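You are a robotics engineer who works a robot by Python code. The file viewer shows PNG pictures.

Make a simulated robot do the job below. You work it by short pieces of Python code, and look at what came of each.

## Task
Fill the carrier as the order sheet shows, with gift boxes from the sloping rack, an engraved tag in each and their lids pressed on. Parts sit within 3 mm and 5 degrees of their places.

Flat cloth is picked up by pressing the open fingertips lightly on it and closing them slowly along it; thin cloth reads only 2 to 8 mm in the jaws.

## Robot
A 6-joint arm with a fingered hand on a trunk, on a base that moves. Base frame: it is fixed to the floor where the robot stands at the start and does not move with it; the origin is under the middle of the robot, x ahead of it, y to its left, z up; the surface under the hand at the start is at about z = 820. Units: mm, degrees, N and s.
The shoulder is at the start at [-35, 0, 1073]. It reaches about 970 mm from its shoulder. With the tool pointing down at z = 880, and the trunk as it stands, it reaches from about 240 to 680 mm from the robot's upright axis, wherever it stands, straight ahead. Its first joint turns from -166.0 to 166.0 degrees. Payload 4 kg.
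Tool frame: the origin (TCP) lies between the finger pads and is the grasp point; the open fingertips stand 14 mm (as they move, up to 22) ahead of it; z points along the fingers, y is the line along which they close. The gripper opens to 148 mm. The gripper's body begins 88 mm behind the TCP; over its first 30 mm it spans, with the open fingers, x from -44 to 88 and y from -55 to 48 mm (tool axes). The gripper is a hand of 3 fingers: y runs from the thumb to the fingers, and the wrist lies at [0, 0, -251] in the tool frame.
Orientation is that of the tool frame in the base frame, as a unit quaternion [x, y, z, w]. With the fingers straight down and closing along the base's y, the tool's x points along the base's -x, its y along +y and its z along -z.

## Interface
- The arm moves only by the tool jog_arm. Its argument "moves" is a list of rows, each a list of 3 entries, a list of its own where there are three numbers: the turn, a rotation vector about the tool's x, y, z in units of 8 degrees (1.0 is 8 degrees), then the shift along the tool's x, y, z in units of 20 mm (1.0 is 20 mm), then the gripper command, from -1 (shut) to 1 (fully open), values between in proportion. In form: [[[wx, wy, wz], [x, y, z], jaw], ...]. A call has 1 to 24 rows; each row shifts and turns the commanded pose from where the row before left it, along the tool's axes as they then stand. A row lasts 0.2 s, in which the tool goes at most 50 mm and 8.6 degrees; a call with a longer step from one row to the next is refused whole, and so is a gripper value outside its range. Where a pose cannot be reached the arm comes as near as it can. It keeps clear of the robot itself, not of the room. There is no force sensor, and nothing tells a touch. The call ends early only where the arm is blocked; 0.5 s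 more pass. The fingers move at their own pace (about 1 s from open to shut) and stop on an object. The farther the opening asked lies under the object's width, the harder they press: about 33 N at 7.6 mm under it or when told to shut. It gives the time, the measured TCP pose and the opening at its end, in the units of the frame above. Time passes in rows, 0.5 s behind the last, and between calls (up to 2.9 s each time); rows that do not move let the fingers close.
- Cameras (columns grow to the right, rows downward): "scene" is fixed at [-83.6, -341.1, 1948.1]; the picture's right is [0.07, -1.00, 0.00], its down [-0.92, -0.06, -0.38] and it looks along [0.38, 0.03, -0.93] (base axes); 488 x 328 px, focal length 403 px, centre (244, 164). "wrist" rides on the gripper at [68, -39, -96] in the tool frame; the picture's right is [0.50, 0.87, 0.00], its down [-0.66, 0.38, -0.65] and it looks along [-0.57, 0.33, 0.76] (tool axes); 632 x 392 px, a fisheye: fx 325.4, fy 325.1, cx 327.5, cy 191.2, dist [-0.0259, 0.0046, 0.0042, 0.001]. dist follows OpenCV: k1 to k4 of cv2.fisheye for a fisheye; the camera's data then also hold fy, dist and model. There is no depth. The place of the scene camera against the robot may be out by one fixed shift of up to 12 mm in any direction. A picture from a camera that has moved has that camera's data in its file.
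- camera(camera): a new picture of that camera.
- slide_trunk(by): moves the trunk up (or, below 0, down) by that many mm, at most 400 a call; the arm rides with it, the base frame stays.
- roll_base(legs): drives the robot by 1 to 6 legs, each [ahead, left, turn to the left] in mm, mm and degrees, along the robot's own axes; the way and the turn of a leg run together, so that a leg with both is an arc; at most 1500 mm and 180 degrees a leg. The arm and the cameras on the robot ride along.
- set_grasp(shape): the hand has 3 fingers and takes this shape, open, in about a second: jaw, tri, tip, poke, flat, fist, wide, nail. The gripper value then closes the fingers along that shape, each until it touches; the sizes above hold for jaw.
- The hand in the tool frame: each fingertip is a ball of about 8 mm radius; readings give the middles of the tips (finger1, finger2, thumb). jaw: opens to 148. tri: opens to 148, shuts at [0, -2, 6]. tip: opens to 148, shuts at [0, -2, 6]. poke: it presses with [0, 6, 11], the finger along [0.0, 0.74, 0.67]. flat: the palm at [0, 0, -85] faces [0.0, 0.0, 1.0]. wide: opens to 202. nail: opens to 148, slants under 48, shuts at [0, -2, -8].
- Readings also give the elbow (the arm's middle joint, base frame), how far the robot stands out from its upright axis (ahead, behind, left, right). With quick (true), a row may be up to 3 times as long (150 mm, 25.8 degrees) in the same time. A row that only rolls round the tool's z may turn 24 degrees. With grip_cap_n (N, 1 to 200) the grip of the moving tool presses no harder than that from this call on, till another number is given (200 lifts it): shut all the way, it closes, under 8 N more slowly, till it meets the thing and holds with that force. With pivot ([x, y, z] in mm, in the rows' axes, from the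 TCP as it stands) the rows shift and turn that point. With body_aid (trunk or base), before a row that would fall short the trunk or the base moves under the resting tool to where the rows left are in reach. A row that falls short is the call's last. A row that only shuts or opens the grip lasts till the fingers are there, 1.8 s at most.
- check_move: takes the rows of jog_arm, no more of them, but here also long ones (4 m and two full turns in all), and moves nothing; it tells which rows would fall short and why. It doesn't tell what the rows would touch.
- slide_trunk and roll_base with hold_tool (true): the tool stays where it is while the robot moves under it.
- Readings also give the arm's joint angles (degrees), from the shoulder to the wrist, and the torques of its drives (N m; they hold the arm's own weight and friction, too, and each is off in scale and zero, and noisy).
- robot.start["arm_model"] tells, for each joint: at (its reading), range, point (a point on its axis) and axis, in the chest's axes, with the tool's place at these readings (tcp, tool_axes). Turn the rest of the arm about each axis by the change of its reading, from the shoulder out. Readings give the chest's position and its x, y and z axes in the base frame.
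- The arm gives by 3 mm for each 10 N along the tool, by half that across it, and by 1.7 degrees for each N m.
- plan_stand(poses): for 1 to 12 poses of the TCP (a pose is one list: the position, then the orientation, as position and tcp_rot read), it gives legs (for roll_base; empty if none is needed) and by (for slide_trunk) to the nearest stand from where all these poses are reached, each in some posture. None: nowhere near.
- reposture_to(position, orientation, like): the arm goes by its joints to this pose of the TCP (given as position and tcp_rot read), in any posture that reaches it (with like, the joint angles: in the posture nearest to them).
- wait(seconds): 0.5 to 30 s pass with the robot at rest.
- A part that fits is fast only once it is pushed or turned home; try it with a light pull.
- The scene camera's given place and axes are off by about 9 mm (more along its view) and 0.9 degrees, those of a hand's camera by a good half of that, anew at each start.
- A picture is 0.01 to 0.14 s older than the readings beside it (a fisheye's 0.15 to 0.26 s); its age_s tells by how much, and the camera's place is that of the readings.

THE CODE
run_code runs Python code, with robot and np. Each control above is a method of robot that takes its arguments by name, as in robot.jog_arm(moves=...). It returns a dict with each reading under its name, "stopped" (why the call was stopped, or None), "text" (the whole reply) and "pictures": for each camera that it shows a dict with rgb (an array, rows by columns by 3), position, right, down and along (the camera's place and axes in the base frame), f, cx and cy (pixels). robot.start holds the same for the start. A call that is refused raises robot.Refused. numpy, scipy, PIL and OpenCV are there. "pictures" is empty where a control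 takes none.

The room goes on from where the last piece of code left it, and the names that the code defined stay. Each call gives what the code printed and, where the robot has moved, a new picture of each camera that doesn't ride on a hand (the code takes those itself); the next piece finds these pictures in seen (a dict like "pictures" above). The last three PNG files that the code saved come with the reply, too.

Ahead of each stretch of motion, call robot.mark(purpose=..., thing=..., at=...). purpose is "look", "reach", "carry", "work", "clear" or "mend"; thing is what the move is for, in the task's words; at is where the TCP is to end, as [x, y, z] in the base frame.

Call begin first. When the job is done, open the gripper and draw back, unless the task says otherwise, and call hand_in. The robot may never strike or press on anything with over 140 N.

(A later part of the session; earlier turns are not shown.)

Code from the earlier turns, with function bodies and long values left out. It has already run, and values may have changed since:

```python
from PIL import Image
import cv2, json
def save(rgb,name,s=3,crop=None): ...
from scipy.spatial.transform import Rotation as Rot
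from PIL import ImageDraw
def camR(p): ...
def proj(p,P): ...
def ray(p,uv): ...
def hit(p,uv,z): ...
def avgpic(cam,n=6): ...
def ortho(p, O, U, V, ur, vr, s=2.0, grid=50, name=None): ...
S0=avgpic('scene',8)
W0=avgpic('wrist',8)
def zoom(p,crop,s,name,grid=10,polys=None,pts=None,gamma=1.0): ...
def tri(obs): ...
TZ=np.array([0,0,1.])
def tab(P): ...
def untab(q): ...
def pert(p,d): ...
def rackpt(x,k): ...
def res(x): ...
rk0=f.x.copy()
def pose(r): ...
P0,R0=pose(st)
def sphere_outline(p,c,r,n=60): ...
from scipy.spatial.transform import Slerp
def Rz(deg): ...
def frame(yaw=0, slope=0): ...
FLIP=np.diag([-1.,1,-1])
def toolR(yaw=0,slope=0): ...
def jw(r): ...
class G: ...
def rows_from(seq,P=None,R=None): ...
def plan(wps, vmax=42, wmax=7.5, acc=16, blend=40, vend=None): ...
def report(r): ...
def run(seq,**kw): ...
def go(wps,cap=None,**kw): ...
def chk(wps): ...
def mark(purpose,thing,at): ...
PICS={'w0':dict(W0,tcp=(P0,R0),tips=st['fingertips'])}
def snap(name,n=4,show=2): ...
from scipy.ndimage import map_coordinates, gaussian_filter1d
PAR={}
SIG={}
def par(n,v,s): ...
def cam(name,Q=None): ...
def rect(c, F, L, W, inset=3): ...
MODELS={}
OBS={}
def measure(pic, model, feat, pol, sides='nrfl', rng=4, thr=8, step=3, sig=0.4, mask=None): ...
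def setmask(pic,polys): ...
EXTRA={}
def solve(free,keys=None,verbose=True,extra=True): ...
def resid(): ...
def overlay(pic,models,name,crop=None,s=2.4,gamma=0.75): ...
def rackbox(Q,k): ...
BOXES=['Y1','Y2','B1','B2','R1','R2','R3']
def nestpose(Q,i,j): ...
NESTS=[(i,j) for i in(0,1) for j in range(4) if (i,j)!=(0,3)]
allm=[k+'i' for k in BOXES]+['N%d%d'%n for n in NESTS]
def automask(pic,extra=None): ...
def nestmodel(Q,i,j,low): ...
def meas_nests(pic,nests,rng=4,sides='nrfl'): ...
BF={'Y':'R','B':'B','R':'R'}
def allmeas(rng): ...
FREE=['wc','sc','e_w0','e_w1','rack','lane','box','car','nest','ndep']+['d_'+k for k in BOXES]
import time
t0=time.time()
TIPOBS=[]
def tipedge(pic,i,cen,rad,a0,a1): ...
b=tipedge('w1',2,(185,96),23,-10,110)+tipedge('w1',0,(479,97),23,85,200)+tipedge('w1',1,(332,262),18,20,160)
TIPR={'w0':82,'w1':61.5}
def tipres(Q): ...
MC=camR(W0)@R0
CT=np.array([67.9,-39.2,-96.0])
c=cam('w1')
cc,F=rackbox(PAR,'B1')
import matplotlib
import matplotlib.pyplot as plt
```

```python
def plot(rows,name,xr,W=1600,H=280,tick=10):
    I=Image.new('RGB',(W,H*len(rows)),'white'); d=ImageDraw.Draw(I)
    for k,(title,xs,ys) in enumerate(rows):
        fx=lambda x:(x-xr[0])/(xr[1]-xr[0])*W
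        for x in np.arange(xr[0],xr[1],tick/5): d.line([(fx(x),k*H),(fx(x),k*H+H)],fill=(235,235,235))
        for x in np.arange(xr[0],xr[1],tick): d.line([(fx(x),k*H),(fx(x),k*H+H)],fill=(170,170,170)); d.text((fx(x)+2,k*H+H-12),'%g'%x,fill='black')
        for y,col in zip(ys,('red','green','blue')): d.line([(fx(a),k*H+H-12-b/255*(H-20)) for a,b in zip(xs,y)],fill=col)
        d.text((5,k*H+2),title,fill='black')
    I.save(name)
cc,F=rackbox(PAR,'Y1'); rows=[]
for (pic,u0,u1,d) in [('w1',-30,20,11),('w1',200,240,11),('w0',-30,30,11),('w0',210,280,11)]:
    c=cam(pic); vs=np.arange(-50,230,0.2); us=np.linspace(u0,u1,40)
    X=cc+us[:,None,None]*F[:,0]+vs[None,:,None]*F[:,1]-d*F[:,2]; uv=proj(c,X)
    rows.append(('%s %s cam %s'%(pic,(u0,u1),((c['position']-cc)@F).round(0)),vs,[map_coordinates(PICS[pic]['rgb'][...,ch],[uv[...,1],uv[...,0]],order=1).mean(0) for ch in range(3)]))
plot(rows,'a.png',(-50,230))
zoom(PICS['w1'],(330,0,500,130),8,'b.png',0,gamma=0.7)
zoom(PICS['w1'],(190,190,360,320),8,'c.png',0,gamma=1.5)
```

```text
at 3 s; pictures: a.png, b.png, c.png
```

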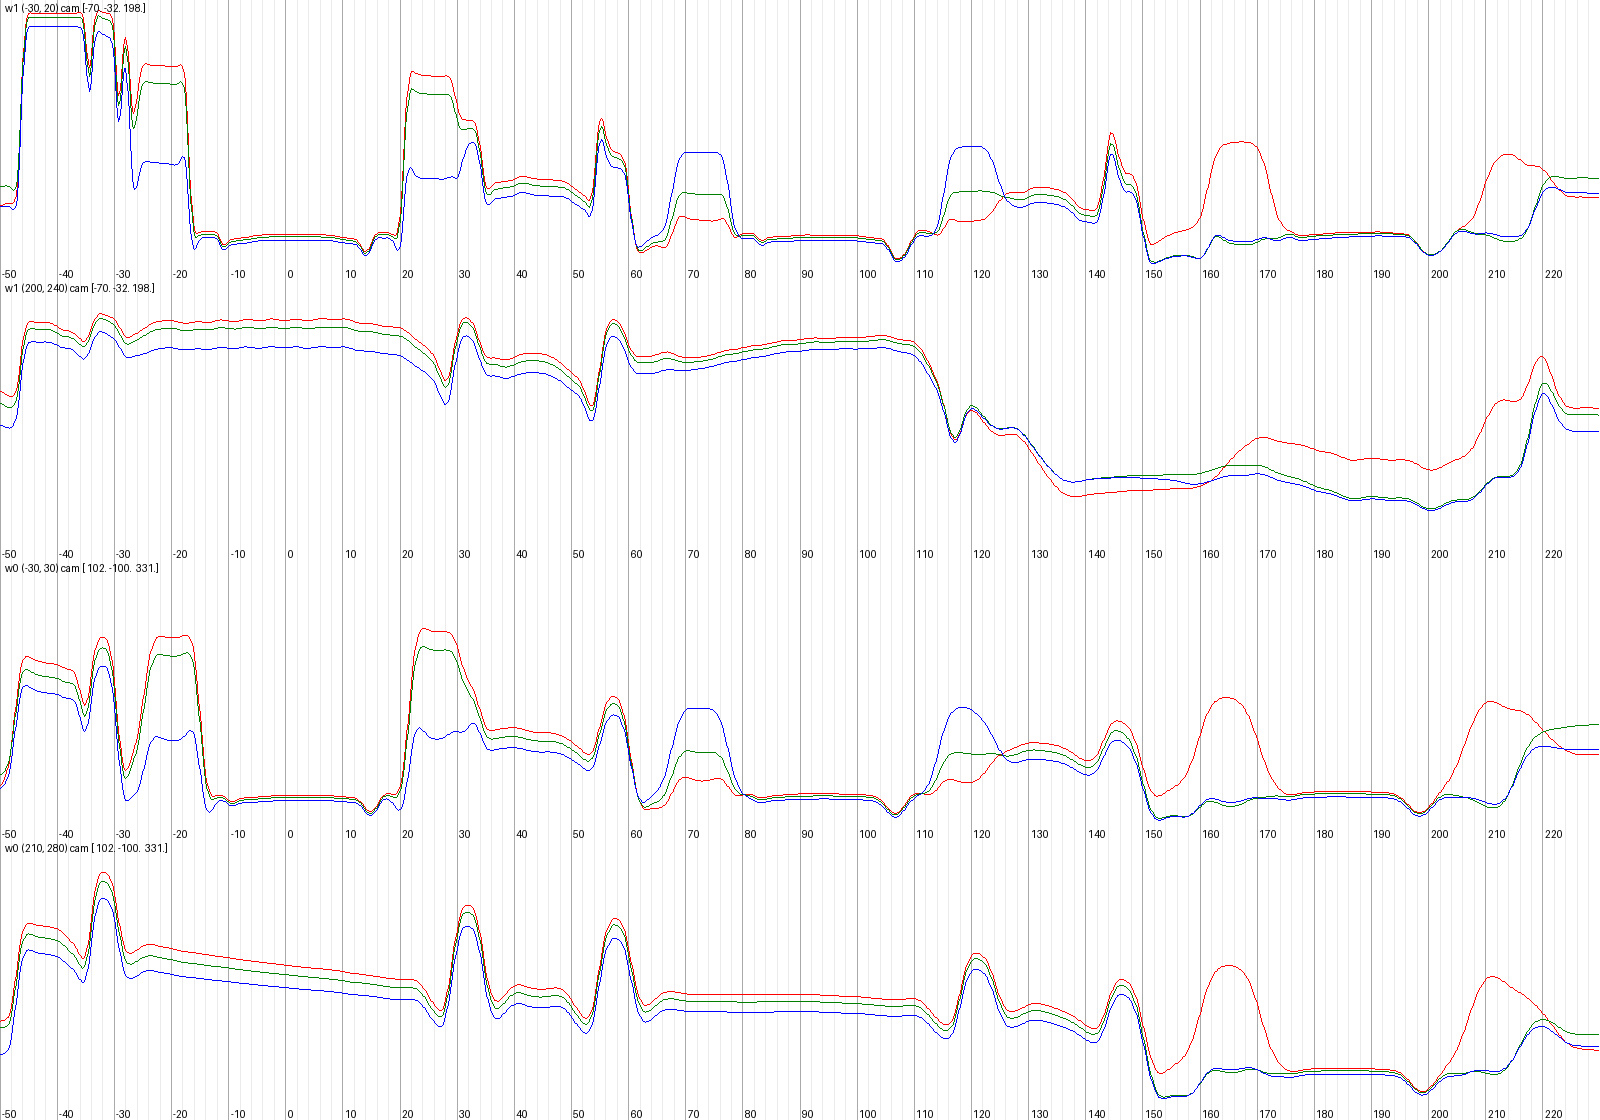

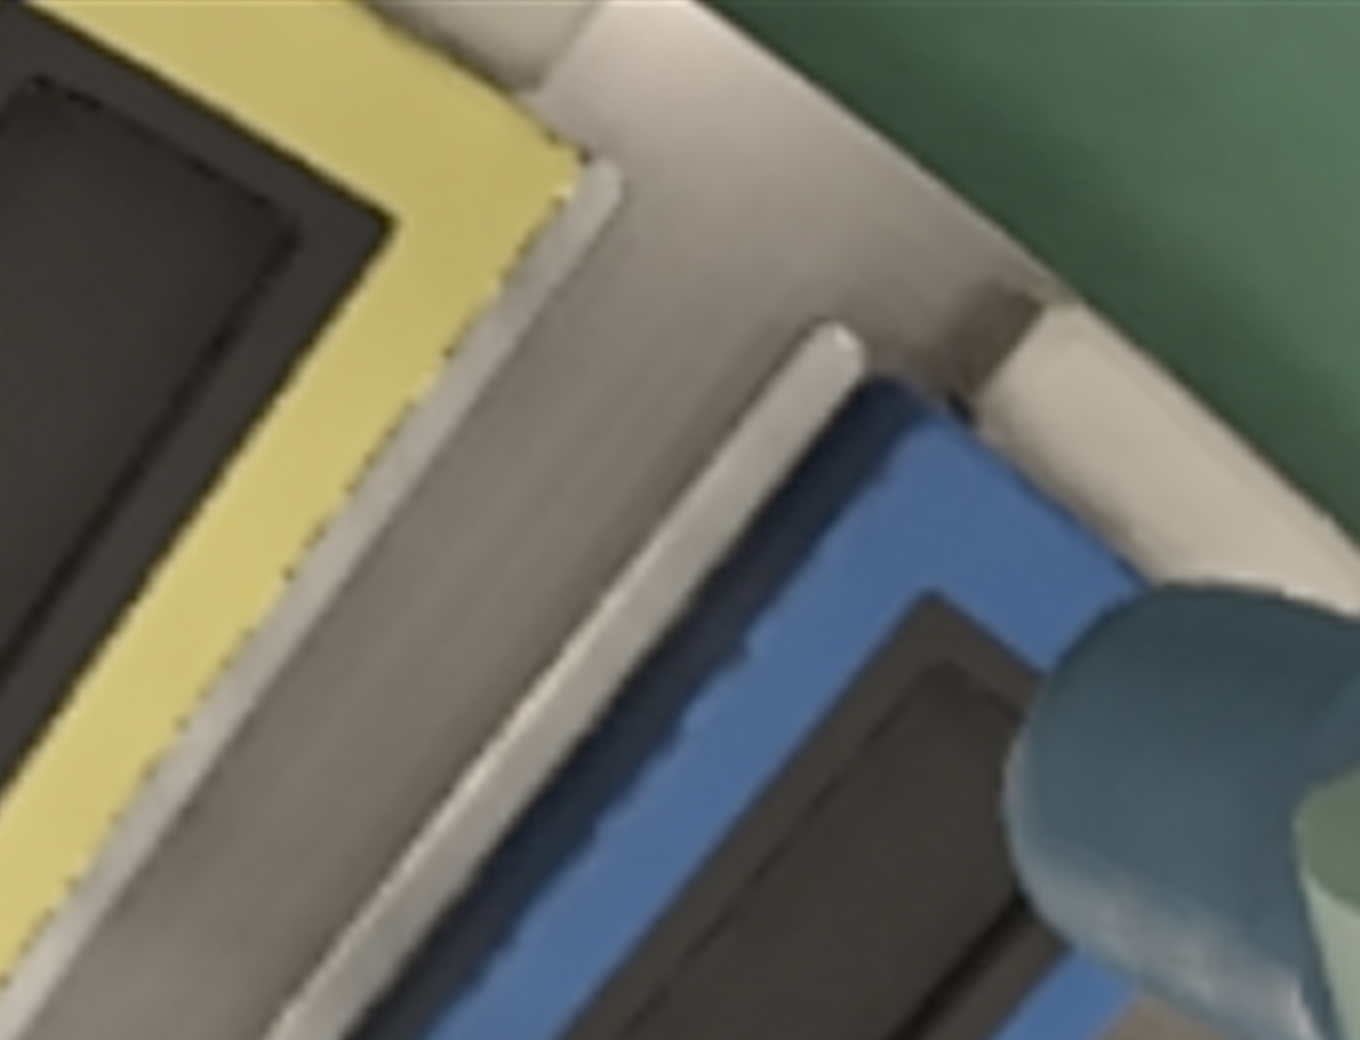

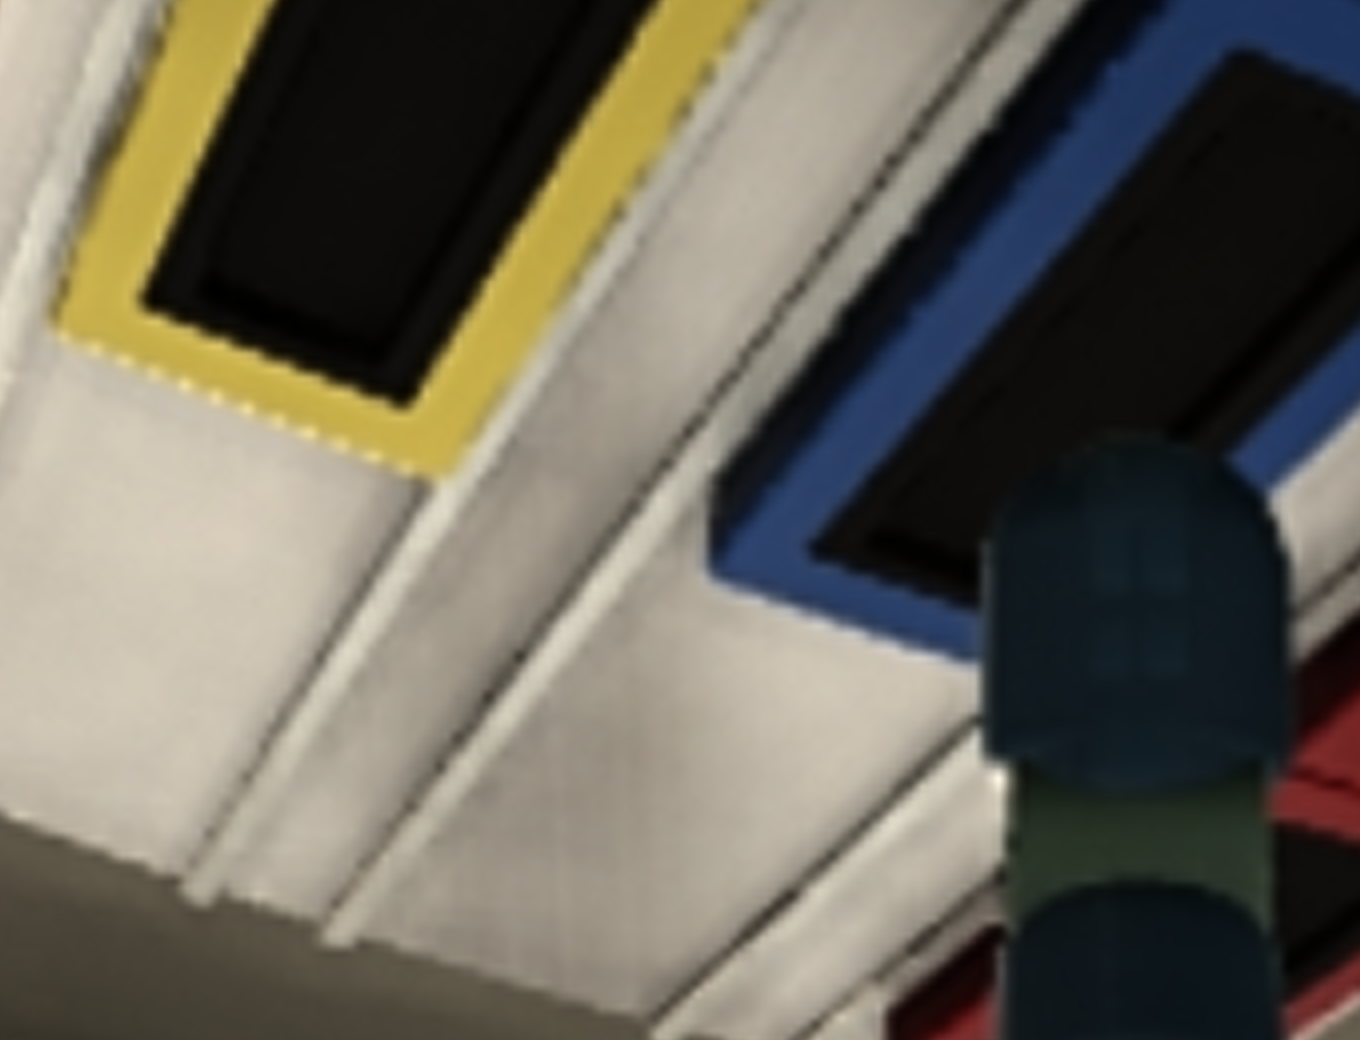

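```python
def tcp_of(pic,Q=None):
    Q=Q or PAR; c=cam(pic,Q); d=Q['wc']; pos=CT+d[:3]@MC; M=Rot.from_rotvec(np.radians(d[3:])).as_matrix().T@MC
    R=camR(c).T@M; U,_,Vt=np.linalg.svd(R); R=U@Vt
    return c['position']-R@pos,R
G.off=np.zeros(3); G.offR=np.eye(3)
def sync(pic,rot=True):
    P,R=tcp_of(pic); G.off=P-G.P; G.offR=R@G.R.T if rot else np.eye(3)
    print('true-cmd',tab(G.off),tab(Rot.from_matrix(R@G.R.T).as_rotvec(degrees=True)),' reading-cmd',tab(PICS[pic]['tcp'][0]-G.P))
def W(P,R,j,*v): return (np.asarray(P)-G.off,G.offR.T@R,j)+tuple(v)
sync('w1')
def boxgrasp(k):
    c,F=rackbox(PAR,k); return c+F[:,1]*11.7+F[:,2]*2.5,F@FLIP,F
Pg,Rg,F=boxgrasp('Y1')
mark('reach','yellow gift box',Pg)
go([W(Pg+F[:,2]*25,Rg,jw(62))],vmax=30)
p=snap('w2',show=0); automask('w2')
def meas_rack(pic,ks,rng):
    for k in ks: measure(pic,k+'i',BF[k[0]],-1,rng=rng,thr=10)
meas_rack('w2',BOXES[:6],5); solve(['e_w2'],[k for k in OBS if k[0]=='w2'],extra=False)
meas_rack('w2',BOXES[:6],1.5); meas_nests('w2',NESTS,2)
FREE=['wc','sc','e_w0','e_w1','e_w2','rack','lane','box','car','nest','ndep','tipr']+['d_'+k for k in BOXES]
solve(FREE); sync('w2')
overlay('w2',allm,'a.png')
```

```text
true-cmd [-0.65 -1.1   0.31] [ 0.11 -0.17 -0.14]  reading-cmd [-0.61 -1.96  0.6 ]
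rows 4
t 4.1 stop None tab [324.88 134.83 919.4 ] err tab [-0.88 -0.86  0.3 ] rot [ 0.1  -0.1   0.27] grip 105.8 tips [[53.1, 31.0, 6.6], [-53.1, 31.5, 5.3], [-0.3, -61.3, 5.5]] 
  q [-7.5, 0.2, 0.0, 142.0, -60.9, 15.5, -0.7] tau [-0.29, -9.66, -0.56, -3.54, -0.32, 0.04, -0.12]
e_w2 [ 0.09  0.99 -0.13  0.08 -0.09 -0.01] +- [0.08 0.12 0.15 0.03 0.04 0.03]
n 492 median |e| 0.14949023636844705 outl 0.0
wc [-2.03  2.59  2.08 -0.4  -0.07  0.12] +- [0.35 0.78 0.83 0.08 0.12 0.08]
sc [ 3.74  8.58  9.13  0.86 -0.5   1.22] +- [3.4  3.45 3.24 0.17 0.16 0.12]
e_w0 [ 0.49 -0.77 -0.29 -0.04 -0.02 -0.02] +- [0.47 0.45 0.53 0.06 0.06 0.05]
e_w1 [-0.55  0.07  0.26 -0.01 -0.01  0.06] +- [0.39 0.39 0.39 0.05 0.06 0.05]
e_w2 [ 0.07  0.73  0.08  0.05 -0.03 -0.03] +- [0.4  0.39 0.46 0.05 0.06 0.05]
rack [335.96 122.27 894.37  -1.48  23.93] +- [0.64 0.81 1.12 0.15 0.09]
lane [89.63] +- [0.53]
box [126.64  56.   101.27  35.43] +- [0.39 4.   0.3  0.12]
car [ 387.61 -143.42  834.26   -1.42] +- [0.9  0.88 1.22 0.14]
nest [129.28  57.38 151.29  85.78] +- [0.45 0.23 0.5  0.27]
ndep [4.4] +- [0.21]
tipr [ 9.37 -0.94] +- [0.41 0.89]
d_Y1 [ 0.07  0.01 -0.01] +- [0.14 0.64 0.11]
d_Y2 [ 0.05  0.02 -0.03] +- [0.14 0.64 0.12]
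d_B1 [ 0.04 -0.09  0.06] +- [0.13 0.41 0.14]
d_B2 [-0.02  0.02 -0.02] +- [0.12 0.39 0.15]
d_R1 [-0.06 -0.18  0.07] +- [0.16 0.57 0.21]
d_R2 [-0.1  -0.02  0.05] +- [0.13 0.55 0.2 ]
d_R3 [0.04 0.25 0.03] +- [0.18 0.59 0.27]
n 2535 median |e| 0.08110141196341912 outl 0.0
true-cmd [-0.94 -0.78  0.43] [0.15 0.1  0.17]  reading-cmd [-0.88 -0.86  0.3 ]
at 4 s; pictures: scene, a.png
```

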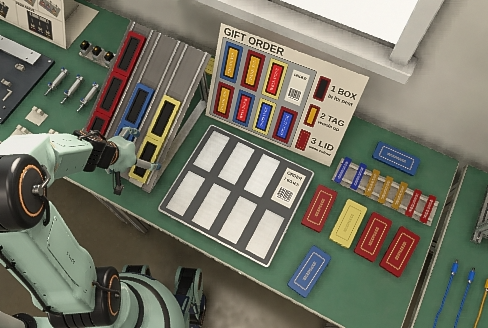

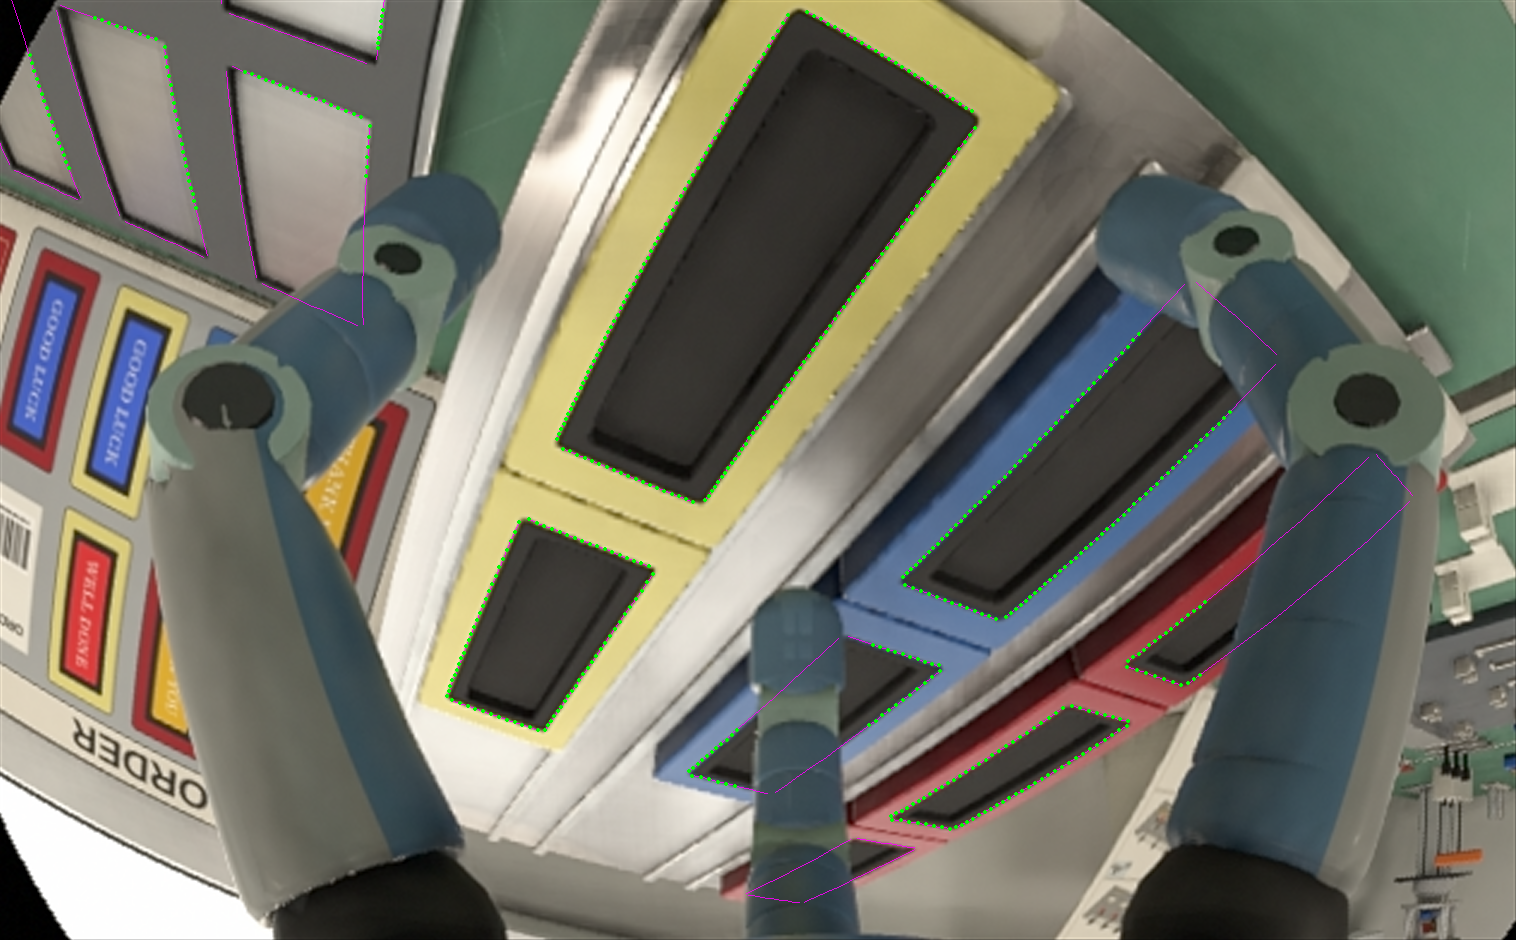

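```python
def grip(j,cap=None,n=1):
    r=robot.jog_arm(moves=[[[0,0,0],[0,0,0],float(j)]]*n,**({'grip_cap_n':cap} if cap else {})); G.j=j; G.last=r; report(r); return r
Pg,Rg,F=boxgrasp('Y1')
seq=plan([W(Pg,Rg,jw(62))],vmax=12); seq+= [seq[-1]]
seq.append((seq[-1][0],seq[-1][1],-1.0))
run(seq,grip_cap_n=15)
p=snap('w3',show=0); automask('w3')
meas_rack('w3',BOXES[1:6],3); solve(['e_w3'],[k for k in OBS if k[0]=='w3'],extra=False); sync('w3')
overlay('w3',allm,'a.png')
```

```text
t 7.2 stop None tab [335.15 137.55 896.3 ] err tab [-1.1   2.76  0.05] rot [ 0.01 -0.11  0.34] grip 68.4 tips [[25.9, 23.9, 4.2], [-24.6, 23.8, 4.6], [0.2, -47.0, 4.5]] 
  q [-6.9, 5.0, 0.0, 141.4, -77.6, 13.9, 16.2] tau [3.15, -8.82, -0.64, -0.74, -0.12, 2.16, -0.1]
e_w3 [ 0.03  0.74  0.62  0.02  0.1  -0.07] +- [0.15 0.19 0.15 0.03 0.04 0.05]
n 296 median |e| 0.0948982919699582 outl 0.0033783783783783786
true-cmd [-1.19  1.82  0.6 ] [-0.04 -0.1   0.19]  reading-cmd [-1.1   2.76  0.05]
at 7 s; pictures: scene, a.png
```

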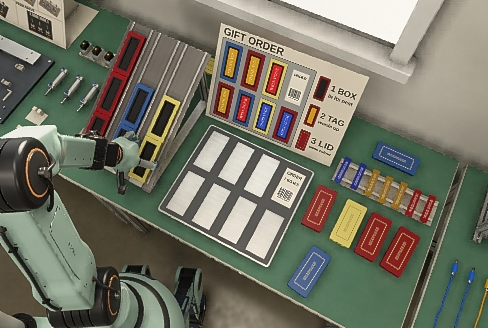

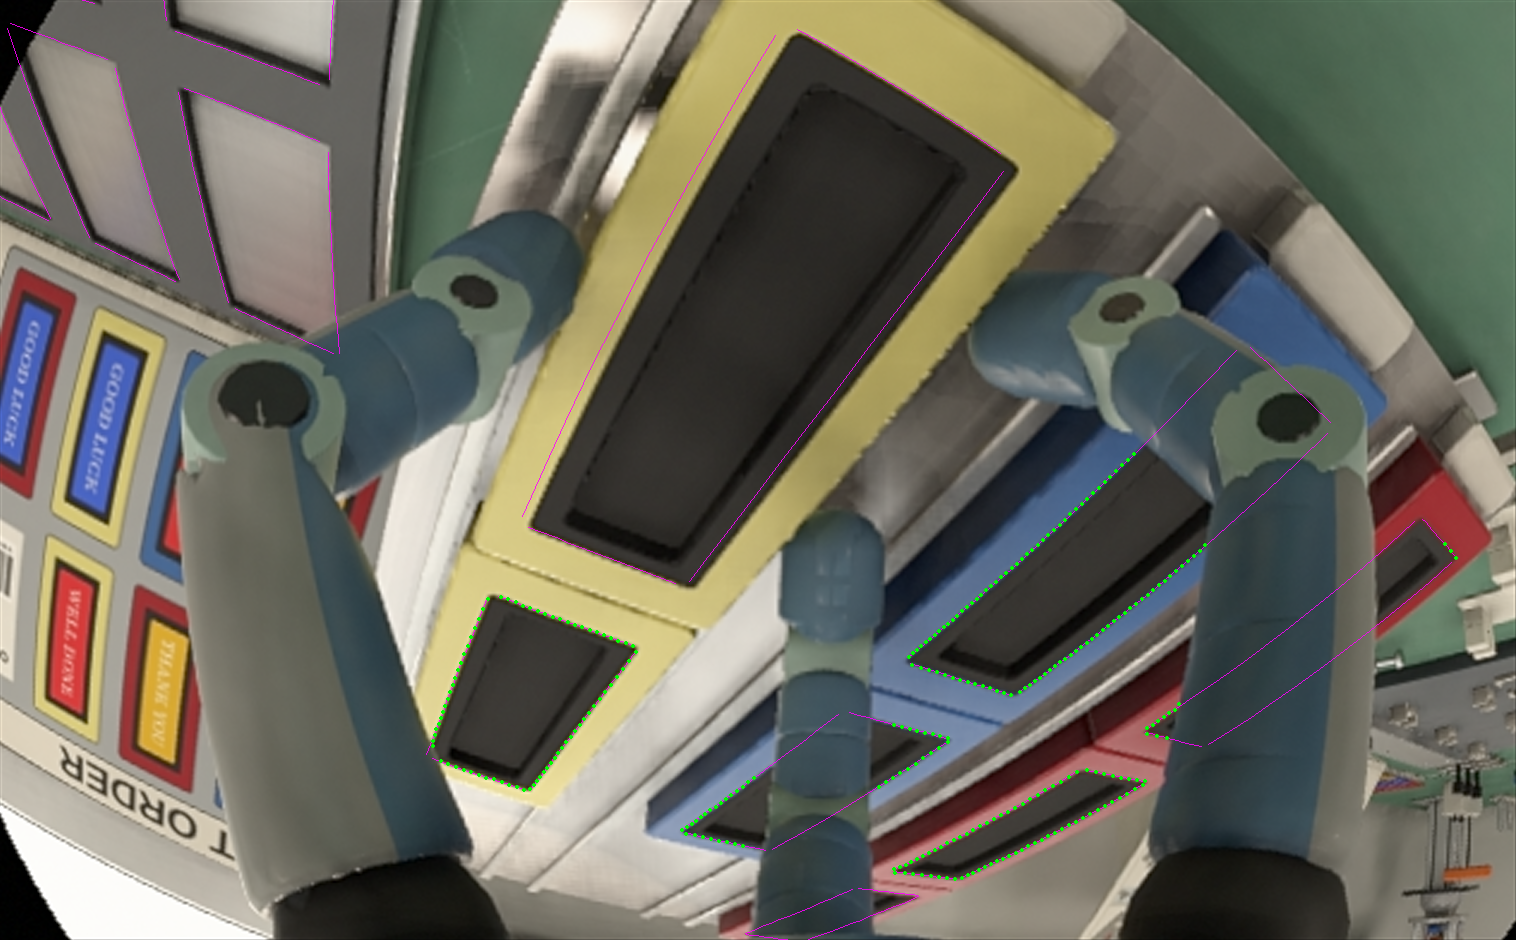

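```python
sync('w2') if False else None
G.off=untab([-0.94,-0.78,0.43]); G.offR=np.eye(3)
mark('carry','yellow gift box',nestpose(PAR,0,2)[0]+TZ*15)
go([(G.P+F[:,2]*40,G.R,-1)],vmax=14,acc=8)
p=snap('w4',show=0); automask('w4')
# held box: pose in the tool frame (as the object frame)
def held(Q,pic,name):
    P,R=tcp_of(pic,Q); h=Q[name]
    return P+R@h[:3],R@Rot.from_rotvec(np.radians(h[3:])).as_matrix()@FLIP
def addheld(pic,name,init=(0,-11.7,2.5,0,0,0)):
    par(name,init,[10,10,10,10,10,10])
    MODELS[name+'i']=lambda Q:rect(*held(Q,pic,name),*Q['box'][2:4],2)
def fitheld(pic,name,col,init=(0,-11.7,2.5,0,0,0)):
    addheld(pic,name,init)
    for rng in(12,5,1.5):
        measure(pic,name+'i',BF[col],-1,rng=rng,thr=10); solve([name],[(pic,name+'i')],verbose=rng<2,extra=False)
fitheld('w4','h4','Y')
overlay('w4',allm+['h4i'],'a.png')
```

```text
rows 4
t 8.5 stop None tab [319.79 135.01 932.4 ] err tab [-0.25 -0.19 -0.41] rot [-0.19 -0.15  0.18] grip 60.6 tips [[15.9, 17.4, 2.4], [-15.9, 17.6, 2.2], [0.3, -47.6, 6.2]] 
  q [-8.5, -2.5, 0.0, 142.3, -55.8, 17.7, -5.0] tau [-0.34, -9.02, -0.57, -4.09, -0.22, 0.03, -0.18]
h4 [ -0.3  -13.59   2.04  -1.53   0.47   0.28] +- [0.08 0.07 0.27 0.53 0.25 0.1 ]
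n 188 median |e| 0.06087248923918054 outl 0.0
at 9 s; pictures: scene, a.png
```

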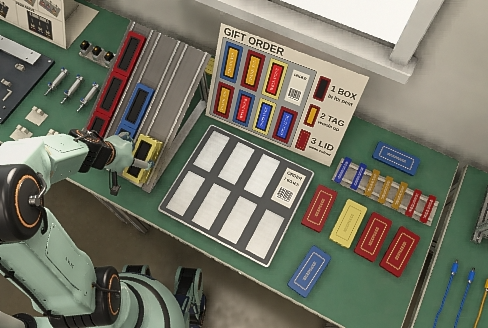

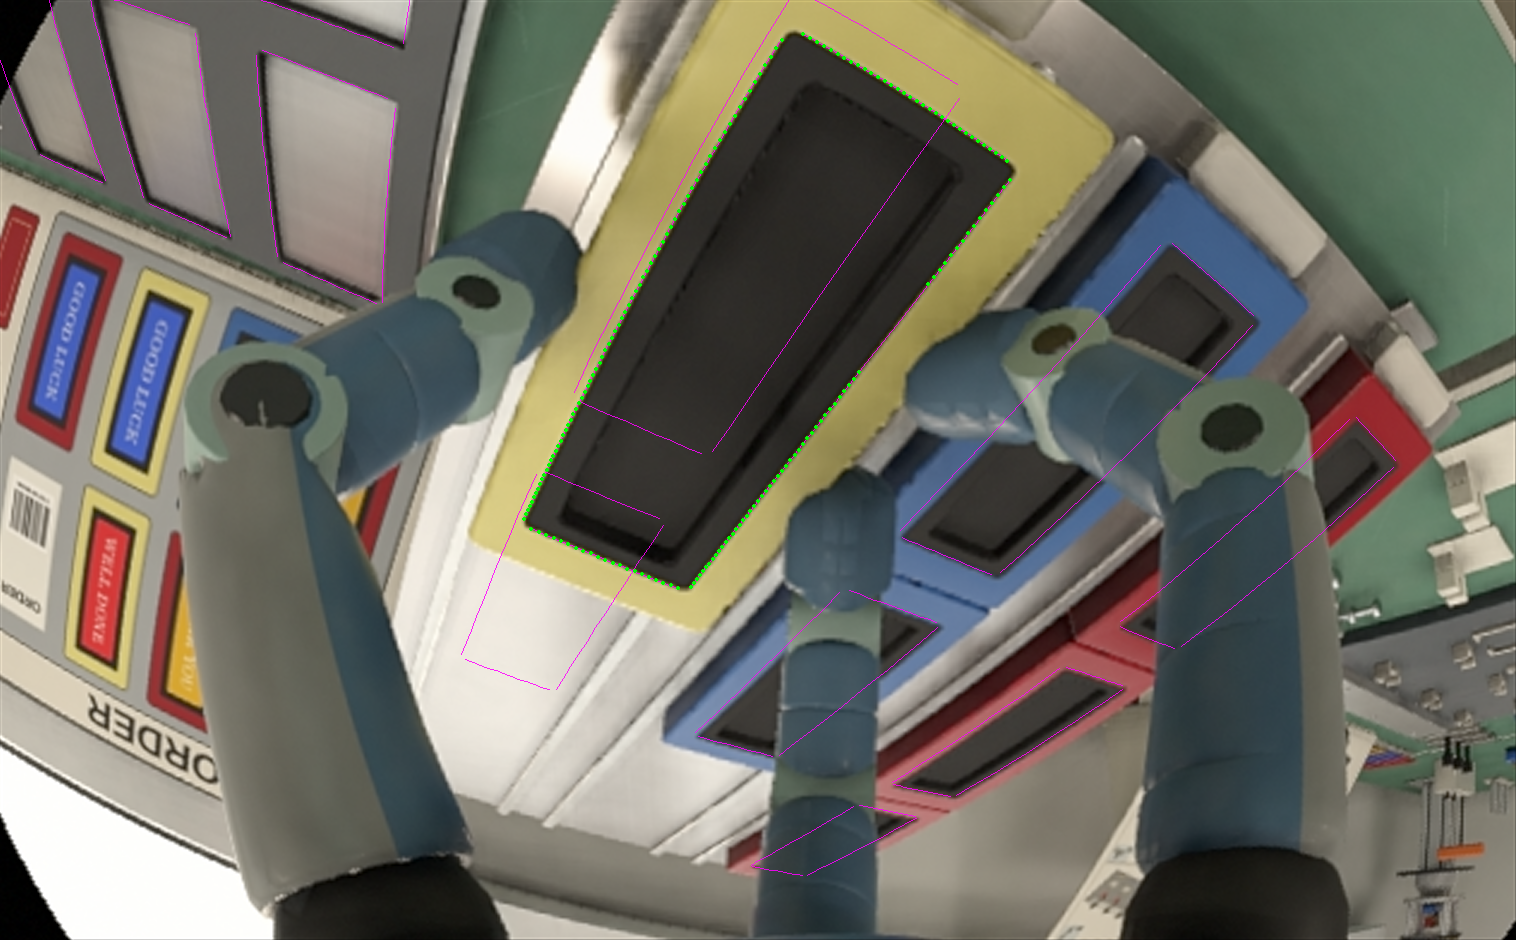

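```python
def tips_overlay(pic,name,crop,s,models=(),r=9.3):
    c=cam(pic); P,R=tcp_of(pic); pl=[sphere_outline(c,P+R@(np.array(t)+[0,0,-0.9]),r) for t in PICS[pic]['tips']]
    for m in models:
        for sd,(A,B,o) in MODELS[m](PAR).items(): pl.append(proj(c,A+(B-A)*np.linspace(0,1,12)[:,None]))
    zoom(PICS[pic],crop,s,name,0,pl,None,0.7)
MODELS['h4o']=lambda Q:rect(*held(Q,'w4','h4'),126.6,54,0)
tips_overlay('w4','a.png',(170,60,480,280),5,['h4o'])
tips_overlay('w3','b.png',(170,60,480,280),5)
```

```text
at 9 s; pictures: a.png, b.png
```

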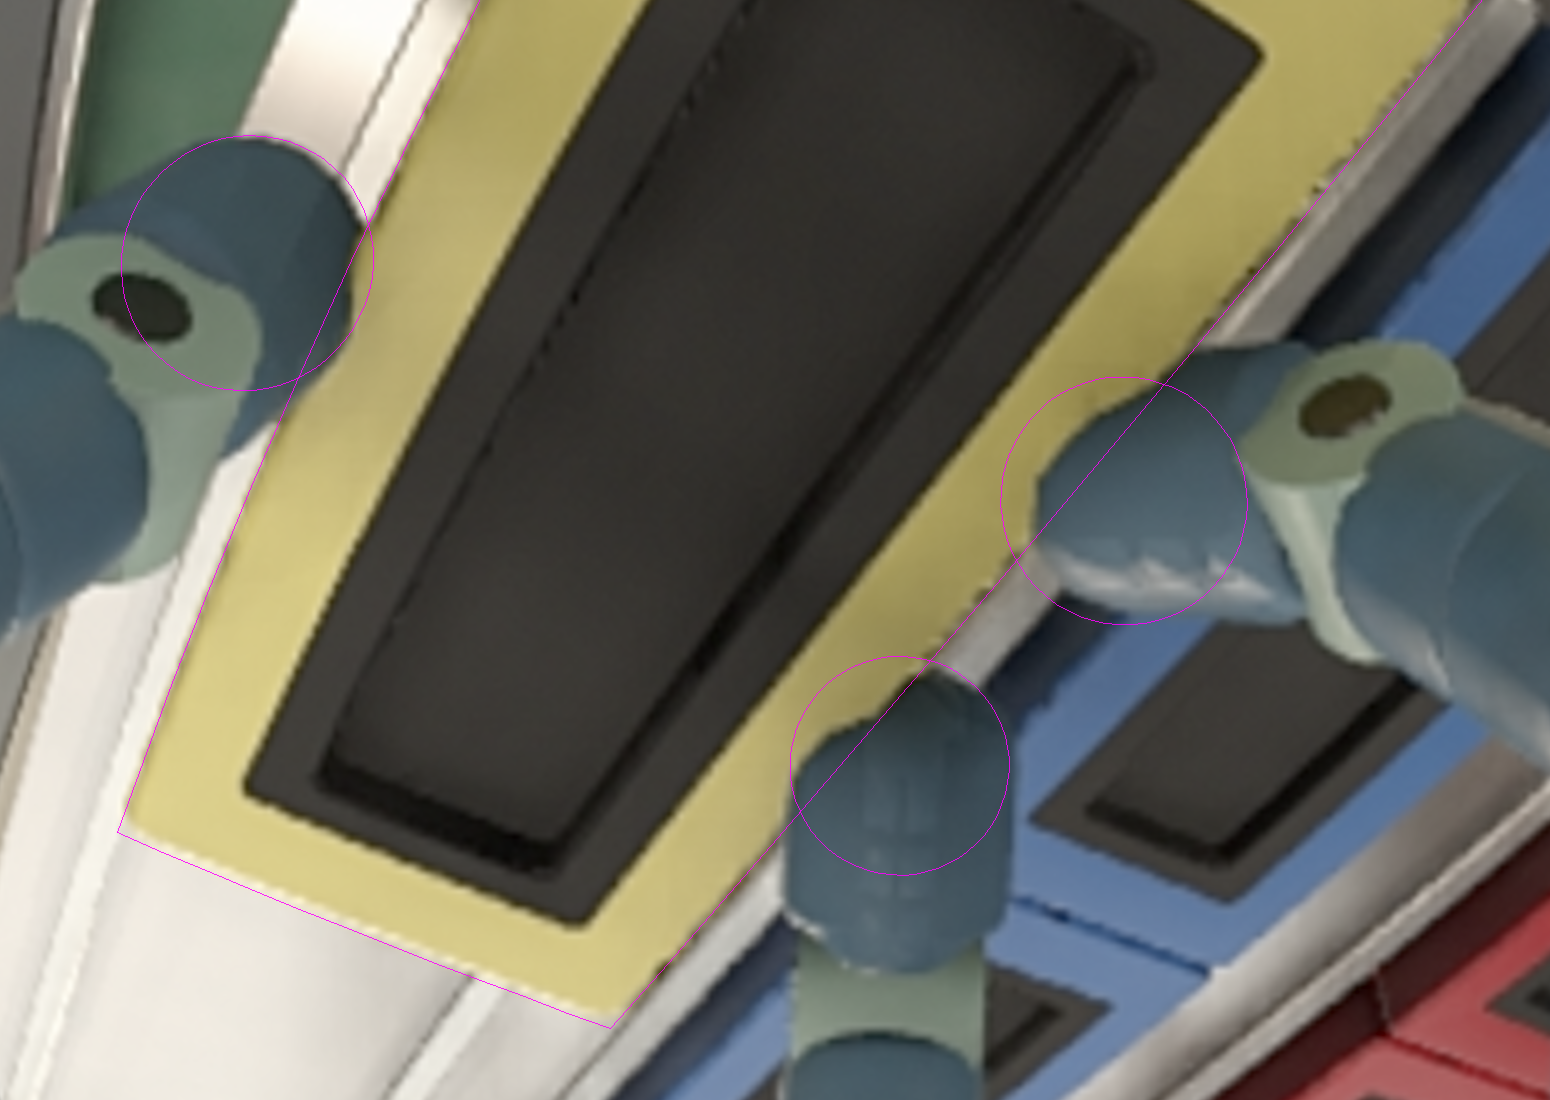

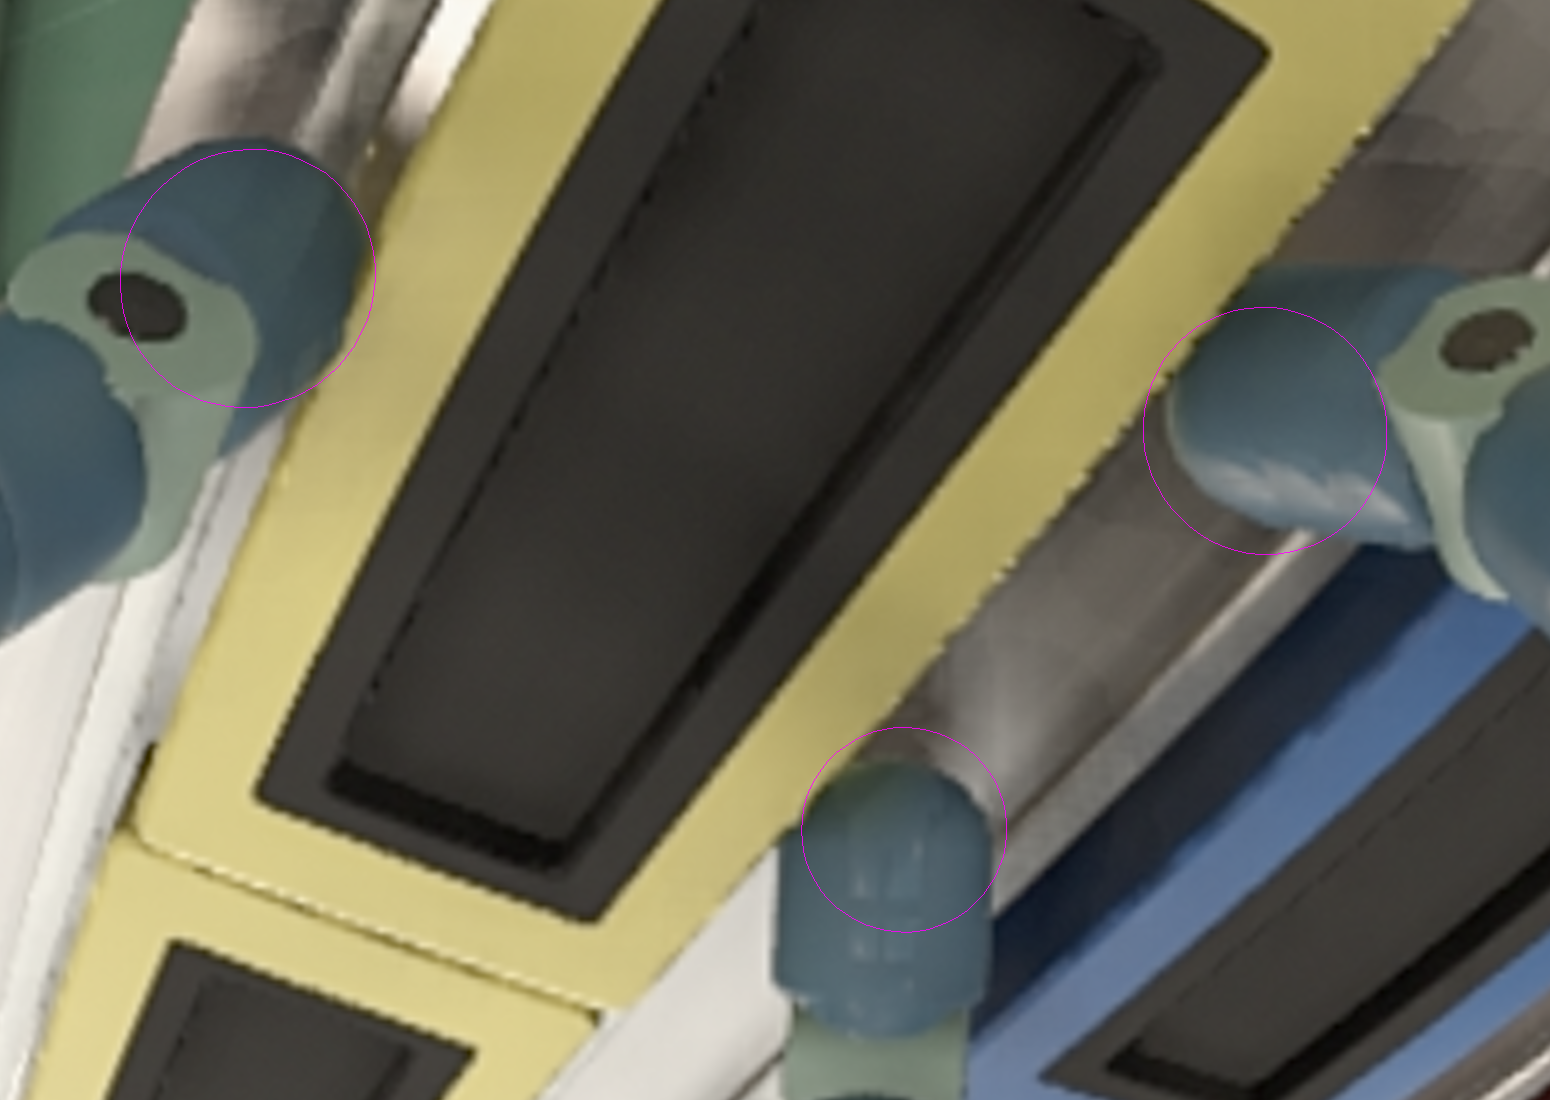

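```python
def tcp_for(h,c,F):
    # TCP pose that puts a held thing (pose h in the tool) at centre c with frame F
    Rh=Rot.from_rotvec(np.radians(h[3:])).as_matrix()@FLIP; R=F@Rh.T; return c-R@h[:3],R
def slerp(Ra,Rb,t): return Slerp([0,1],Rot.from_matrix([Ra,Rb]))(t).as_matrix()
c,Fn=nestpose(PAR,0,2)
Ph,Rh=tcp_for(PAR['h4'],c+TZ*(17+14),Fn)
go([W(untab([330,20,945]),slerp(G.R,Rh,0.4),-1),W(Ph+TZ*25,Rh,-1),W(Ph,Rh,-1,14)],vmax=36,acc=12,blend=60)
p=snap('w5',show=0); automask('w5')
fitheld('w5','h5','Y',PAR['h4'])
overlay('w5',['N%d%d'%n for n in NESTS]+['h5i'],'a.png')
```

```text
rows 14
t 11.8 stop None tab [ 462.19 -173.93  867.3 ] err tab [-0.87 -0.18  0.8 ] rot [-0.11 -0.12 -0.07] grip 61.4 tips [[16.8, 16.8, 2.2], [-16.0, 16.4, 2.0], [-0.7, -48.1, 5.9]] 
  q [41.8, 29.5, 0.0, 101.3, 7.8, 41.1, -112.5] tau [2.58, -18.03, -0.64, -4.96, -0.17, -0.13, -0.2]
h5 [ -0.36 -14.78   2.22  -1.77   1.05   0.16] +- [0.08 0.07 0.26 0.54 0.24 0.1 ]
n 192 median |e| 0.0621383984918636 outl 0.0
at 12 s; pictures: scene, a.png
```

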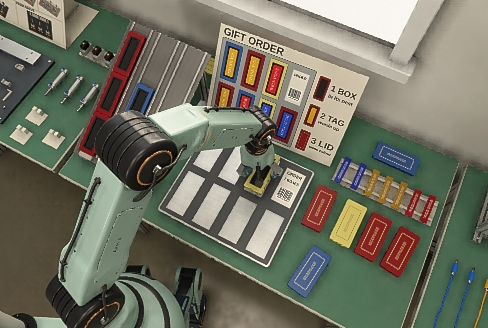

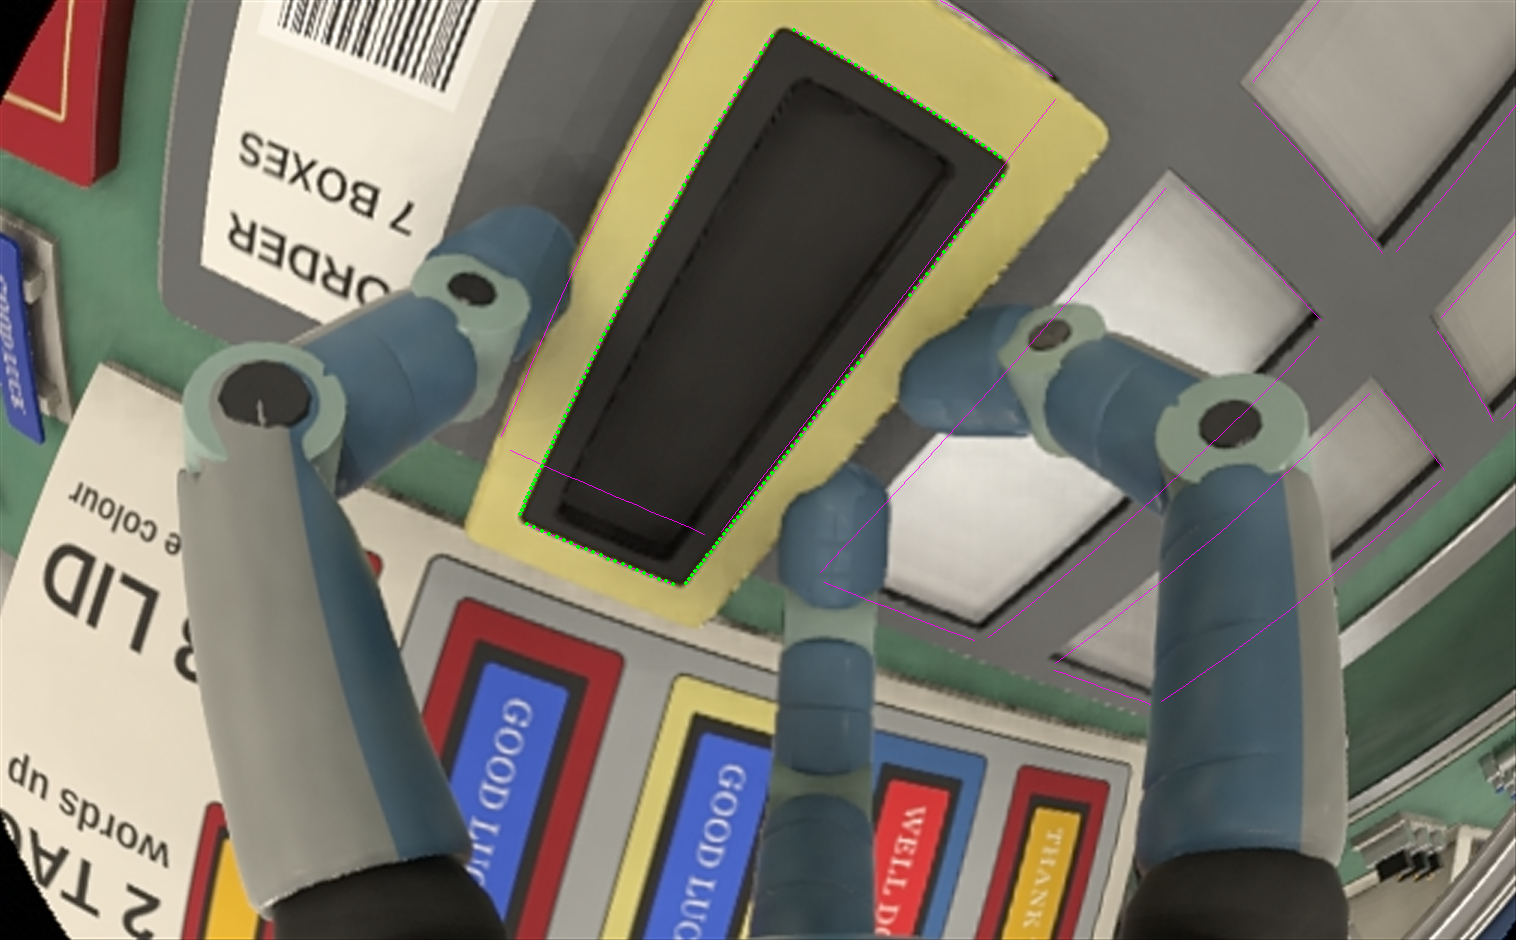

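```python
def addmask_rect(pic,c,F,L,Wd,Hh=0,pad=3):
    cm=cam(pic); pts=[]
    for dz in(0,-Hh):
        for sd,(A,B,o) in rect(c+F[:,2]*dz,F,L,Wd,0).items(): pts+=list(proj(cm,A+(B-A)*np.linspace(0,1,10)[:,None]))
    hull=cv2.convexHull(np.array(pts,np.int32)); m=PICS[pic]['mask']; cv2.fillPoly(m,[hull],1); cv2.polylines(m,[hull],True,1,2*pad)
def locate(pic,fn,rngs=(7,3,1.5),skip='h'):
    s=SIG.get('e_'+pic); cam(pic); old=SIG['e_'+pic].copy(); SIG['e_'+pic]=old*4
    for rng in rngs:
        fn(rng); solve(['e_'+pic],[k for k in OBS if k[0]==pic and not k[1].startswith(skip)],extra=False,verbose=rng==rngs[-1])
    SIG['e_'+pic]=old
addmask_rect('w5',*held(PAR,'w5','h5'),127,54,17)
locate('w5',lambda rng:meas_nests('w5',[(0,0),(0,1),(1,0),(1,1)],rng))
def statickeys(): return [k for k in OBS if not k[1].startswith('h')]
FREE=['wc','sc','rack','lane','box','car','nest','ndep','tipr']+['e_w%d'%i for i in(0,1,2,3,5)]
solve(FREE,statickeys())
overlay('w5',['N%d%d'%n for n in NESTS]+['F%d%d'%n for n in NESTS]+['h5i'],'a.png')
```

```text
e_w5 [ 0.23  0.34  1.48  0.22 -0.29  0.02] +- [0.29 0.23 0.46 0.08 0.1  0.07]
n 192 median |e| 0.22110715117895346 outl 0.10416666666666667
wc [-2.01  2.92  1.34 -0.43 -0.07  0.14] +- [0.29 0.72 0.78 0.06 0.09 0.06]
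sc [ 3.17 10.92  7.68  0.95 -0.45  1.25] +- [2.92 3.17 2.13 0.15 0.14 0.09]
rack [335.7  122.06 894.33  -1.48  23.96] +- [0.51 0.44 0.96 0.1  0.07]
lane [89.77] +- [0.17]
box [126.82  56.   101.44  35.51] +- [0.23 4.   0.19 0.08]
car [ 387.3  -143.92  833.91   -1.47] +- [0.57 0.5  0.97 0.1 ]
nest [128.95  57.2  151.83  85.85] +- [0.28 0.15 0.3  0.15]
ndep [3.89] +- [0.14]
tipr [ 9.27 -1.39] +- [0.41 0.87]
e_w0 [ 0.19 -0.83 -0.49 -0.07 -0.01 -0.  ] +- [0.41 0.4  0.44 0.06 0.05 0.05]
e_w1 [-0.68 -0.07 -0.22 -0.03 -0.01  0.06] +- [0.33 0.34 0.33 0.04 0.05 0.05]
e_w2 [ 0.02  0.58 -0.53  0.02 -0.04 -0.03] +- [0.32 0.32 0.32 0.04 0.05 0.04]
e_w3 [ 0.01  0.56  0.03 -0.01  0.1  -0.07] +- [0.34 0.34 0.34 0.05 0.05 0.05]
e_w5 [ 0.49 -0.23  1.26  0.13 -0.13  0.02] +- [0.49 0.51 0.42 0.06 0.06 0.06]
n 3023 median |e| 0.0864802654296956 outl 0.0003307972213033411
at 12 s; pictures: a.png
```

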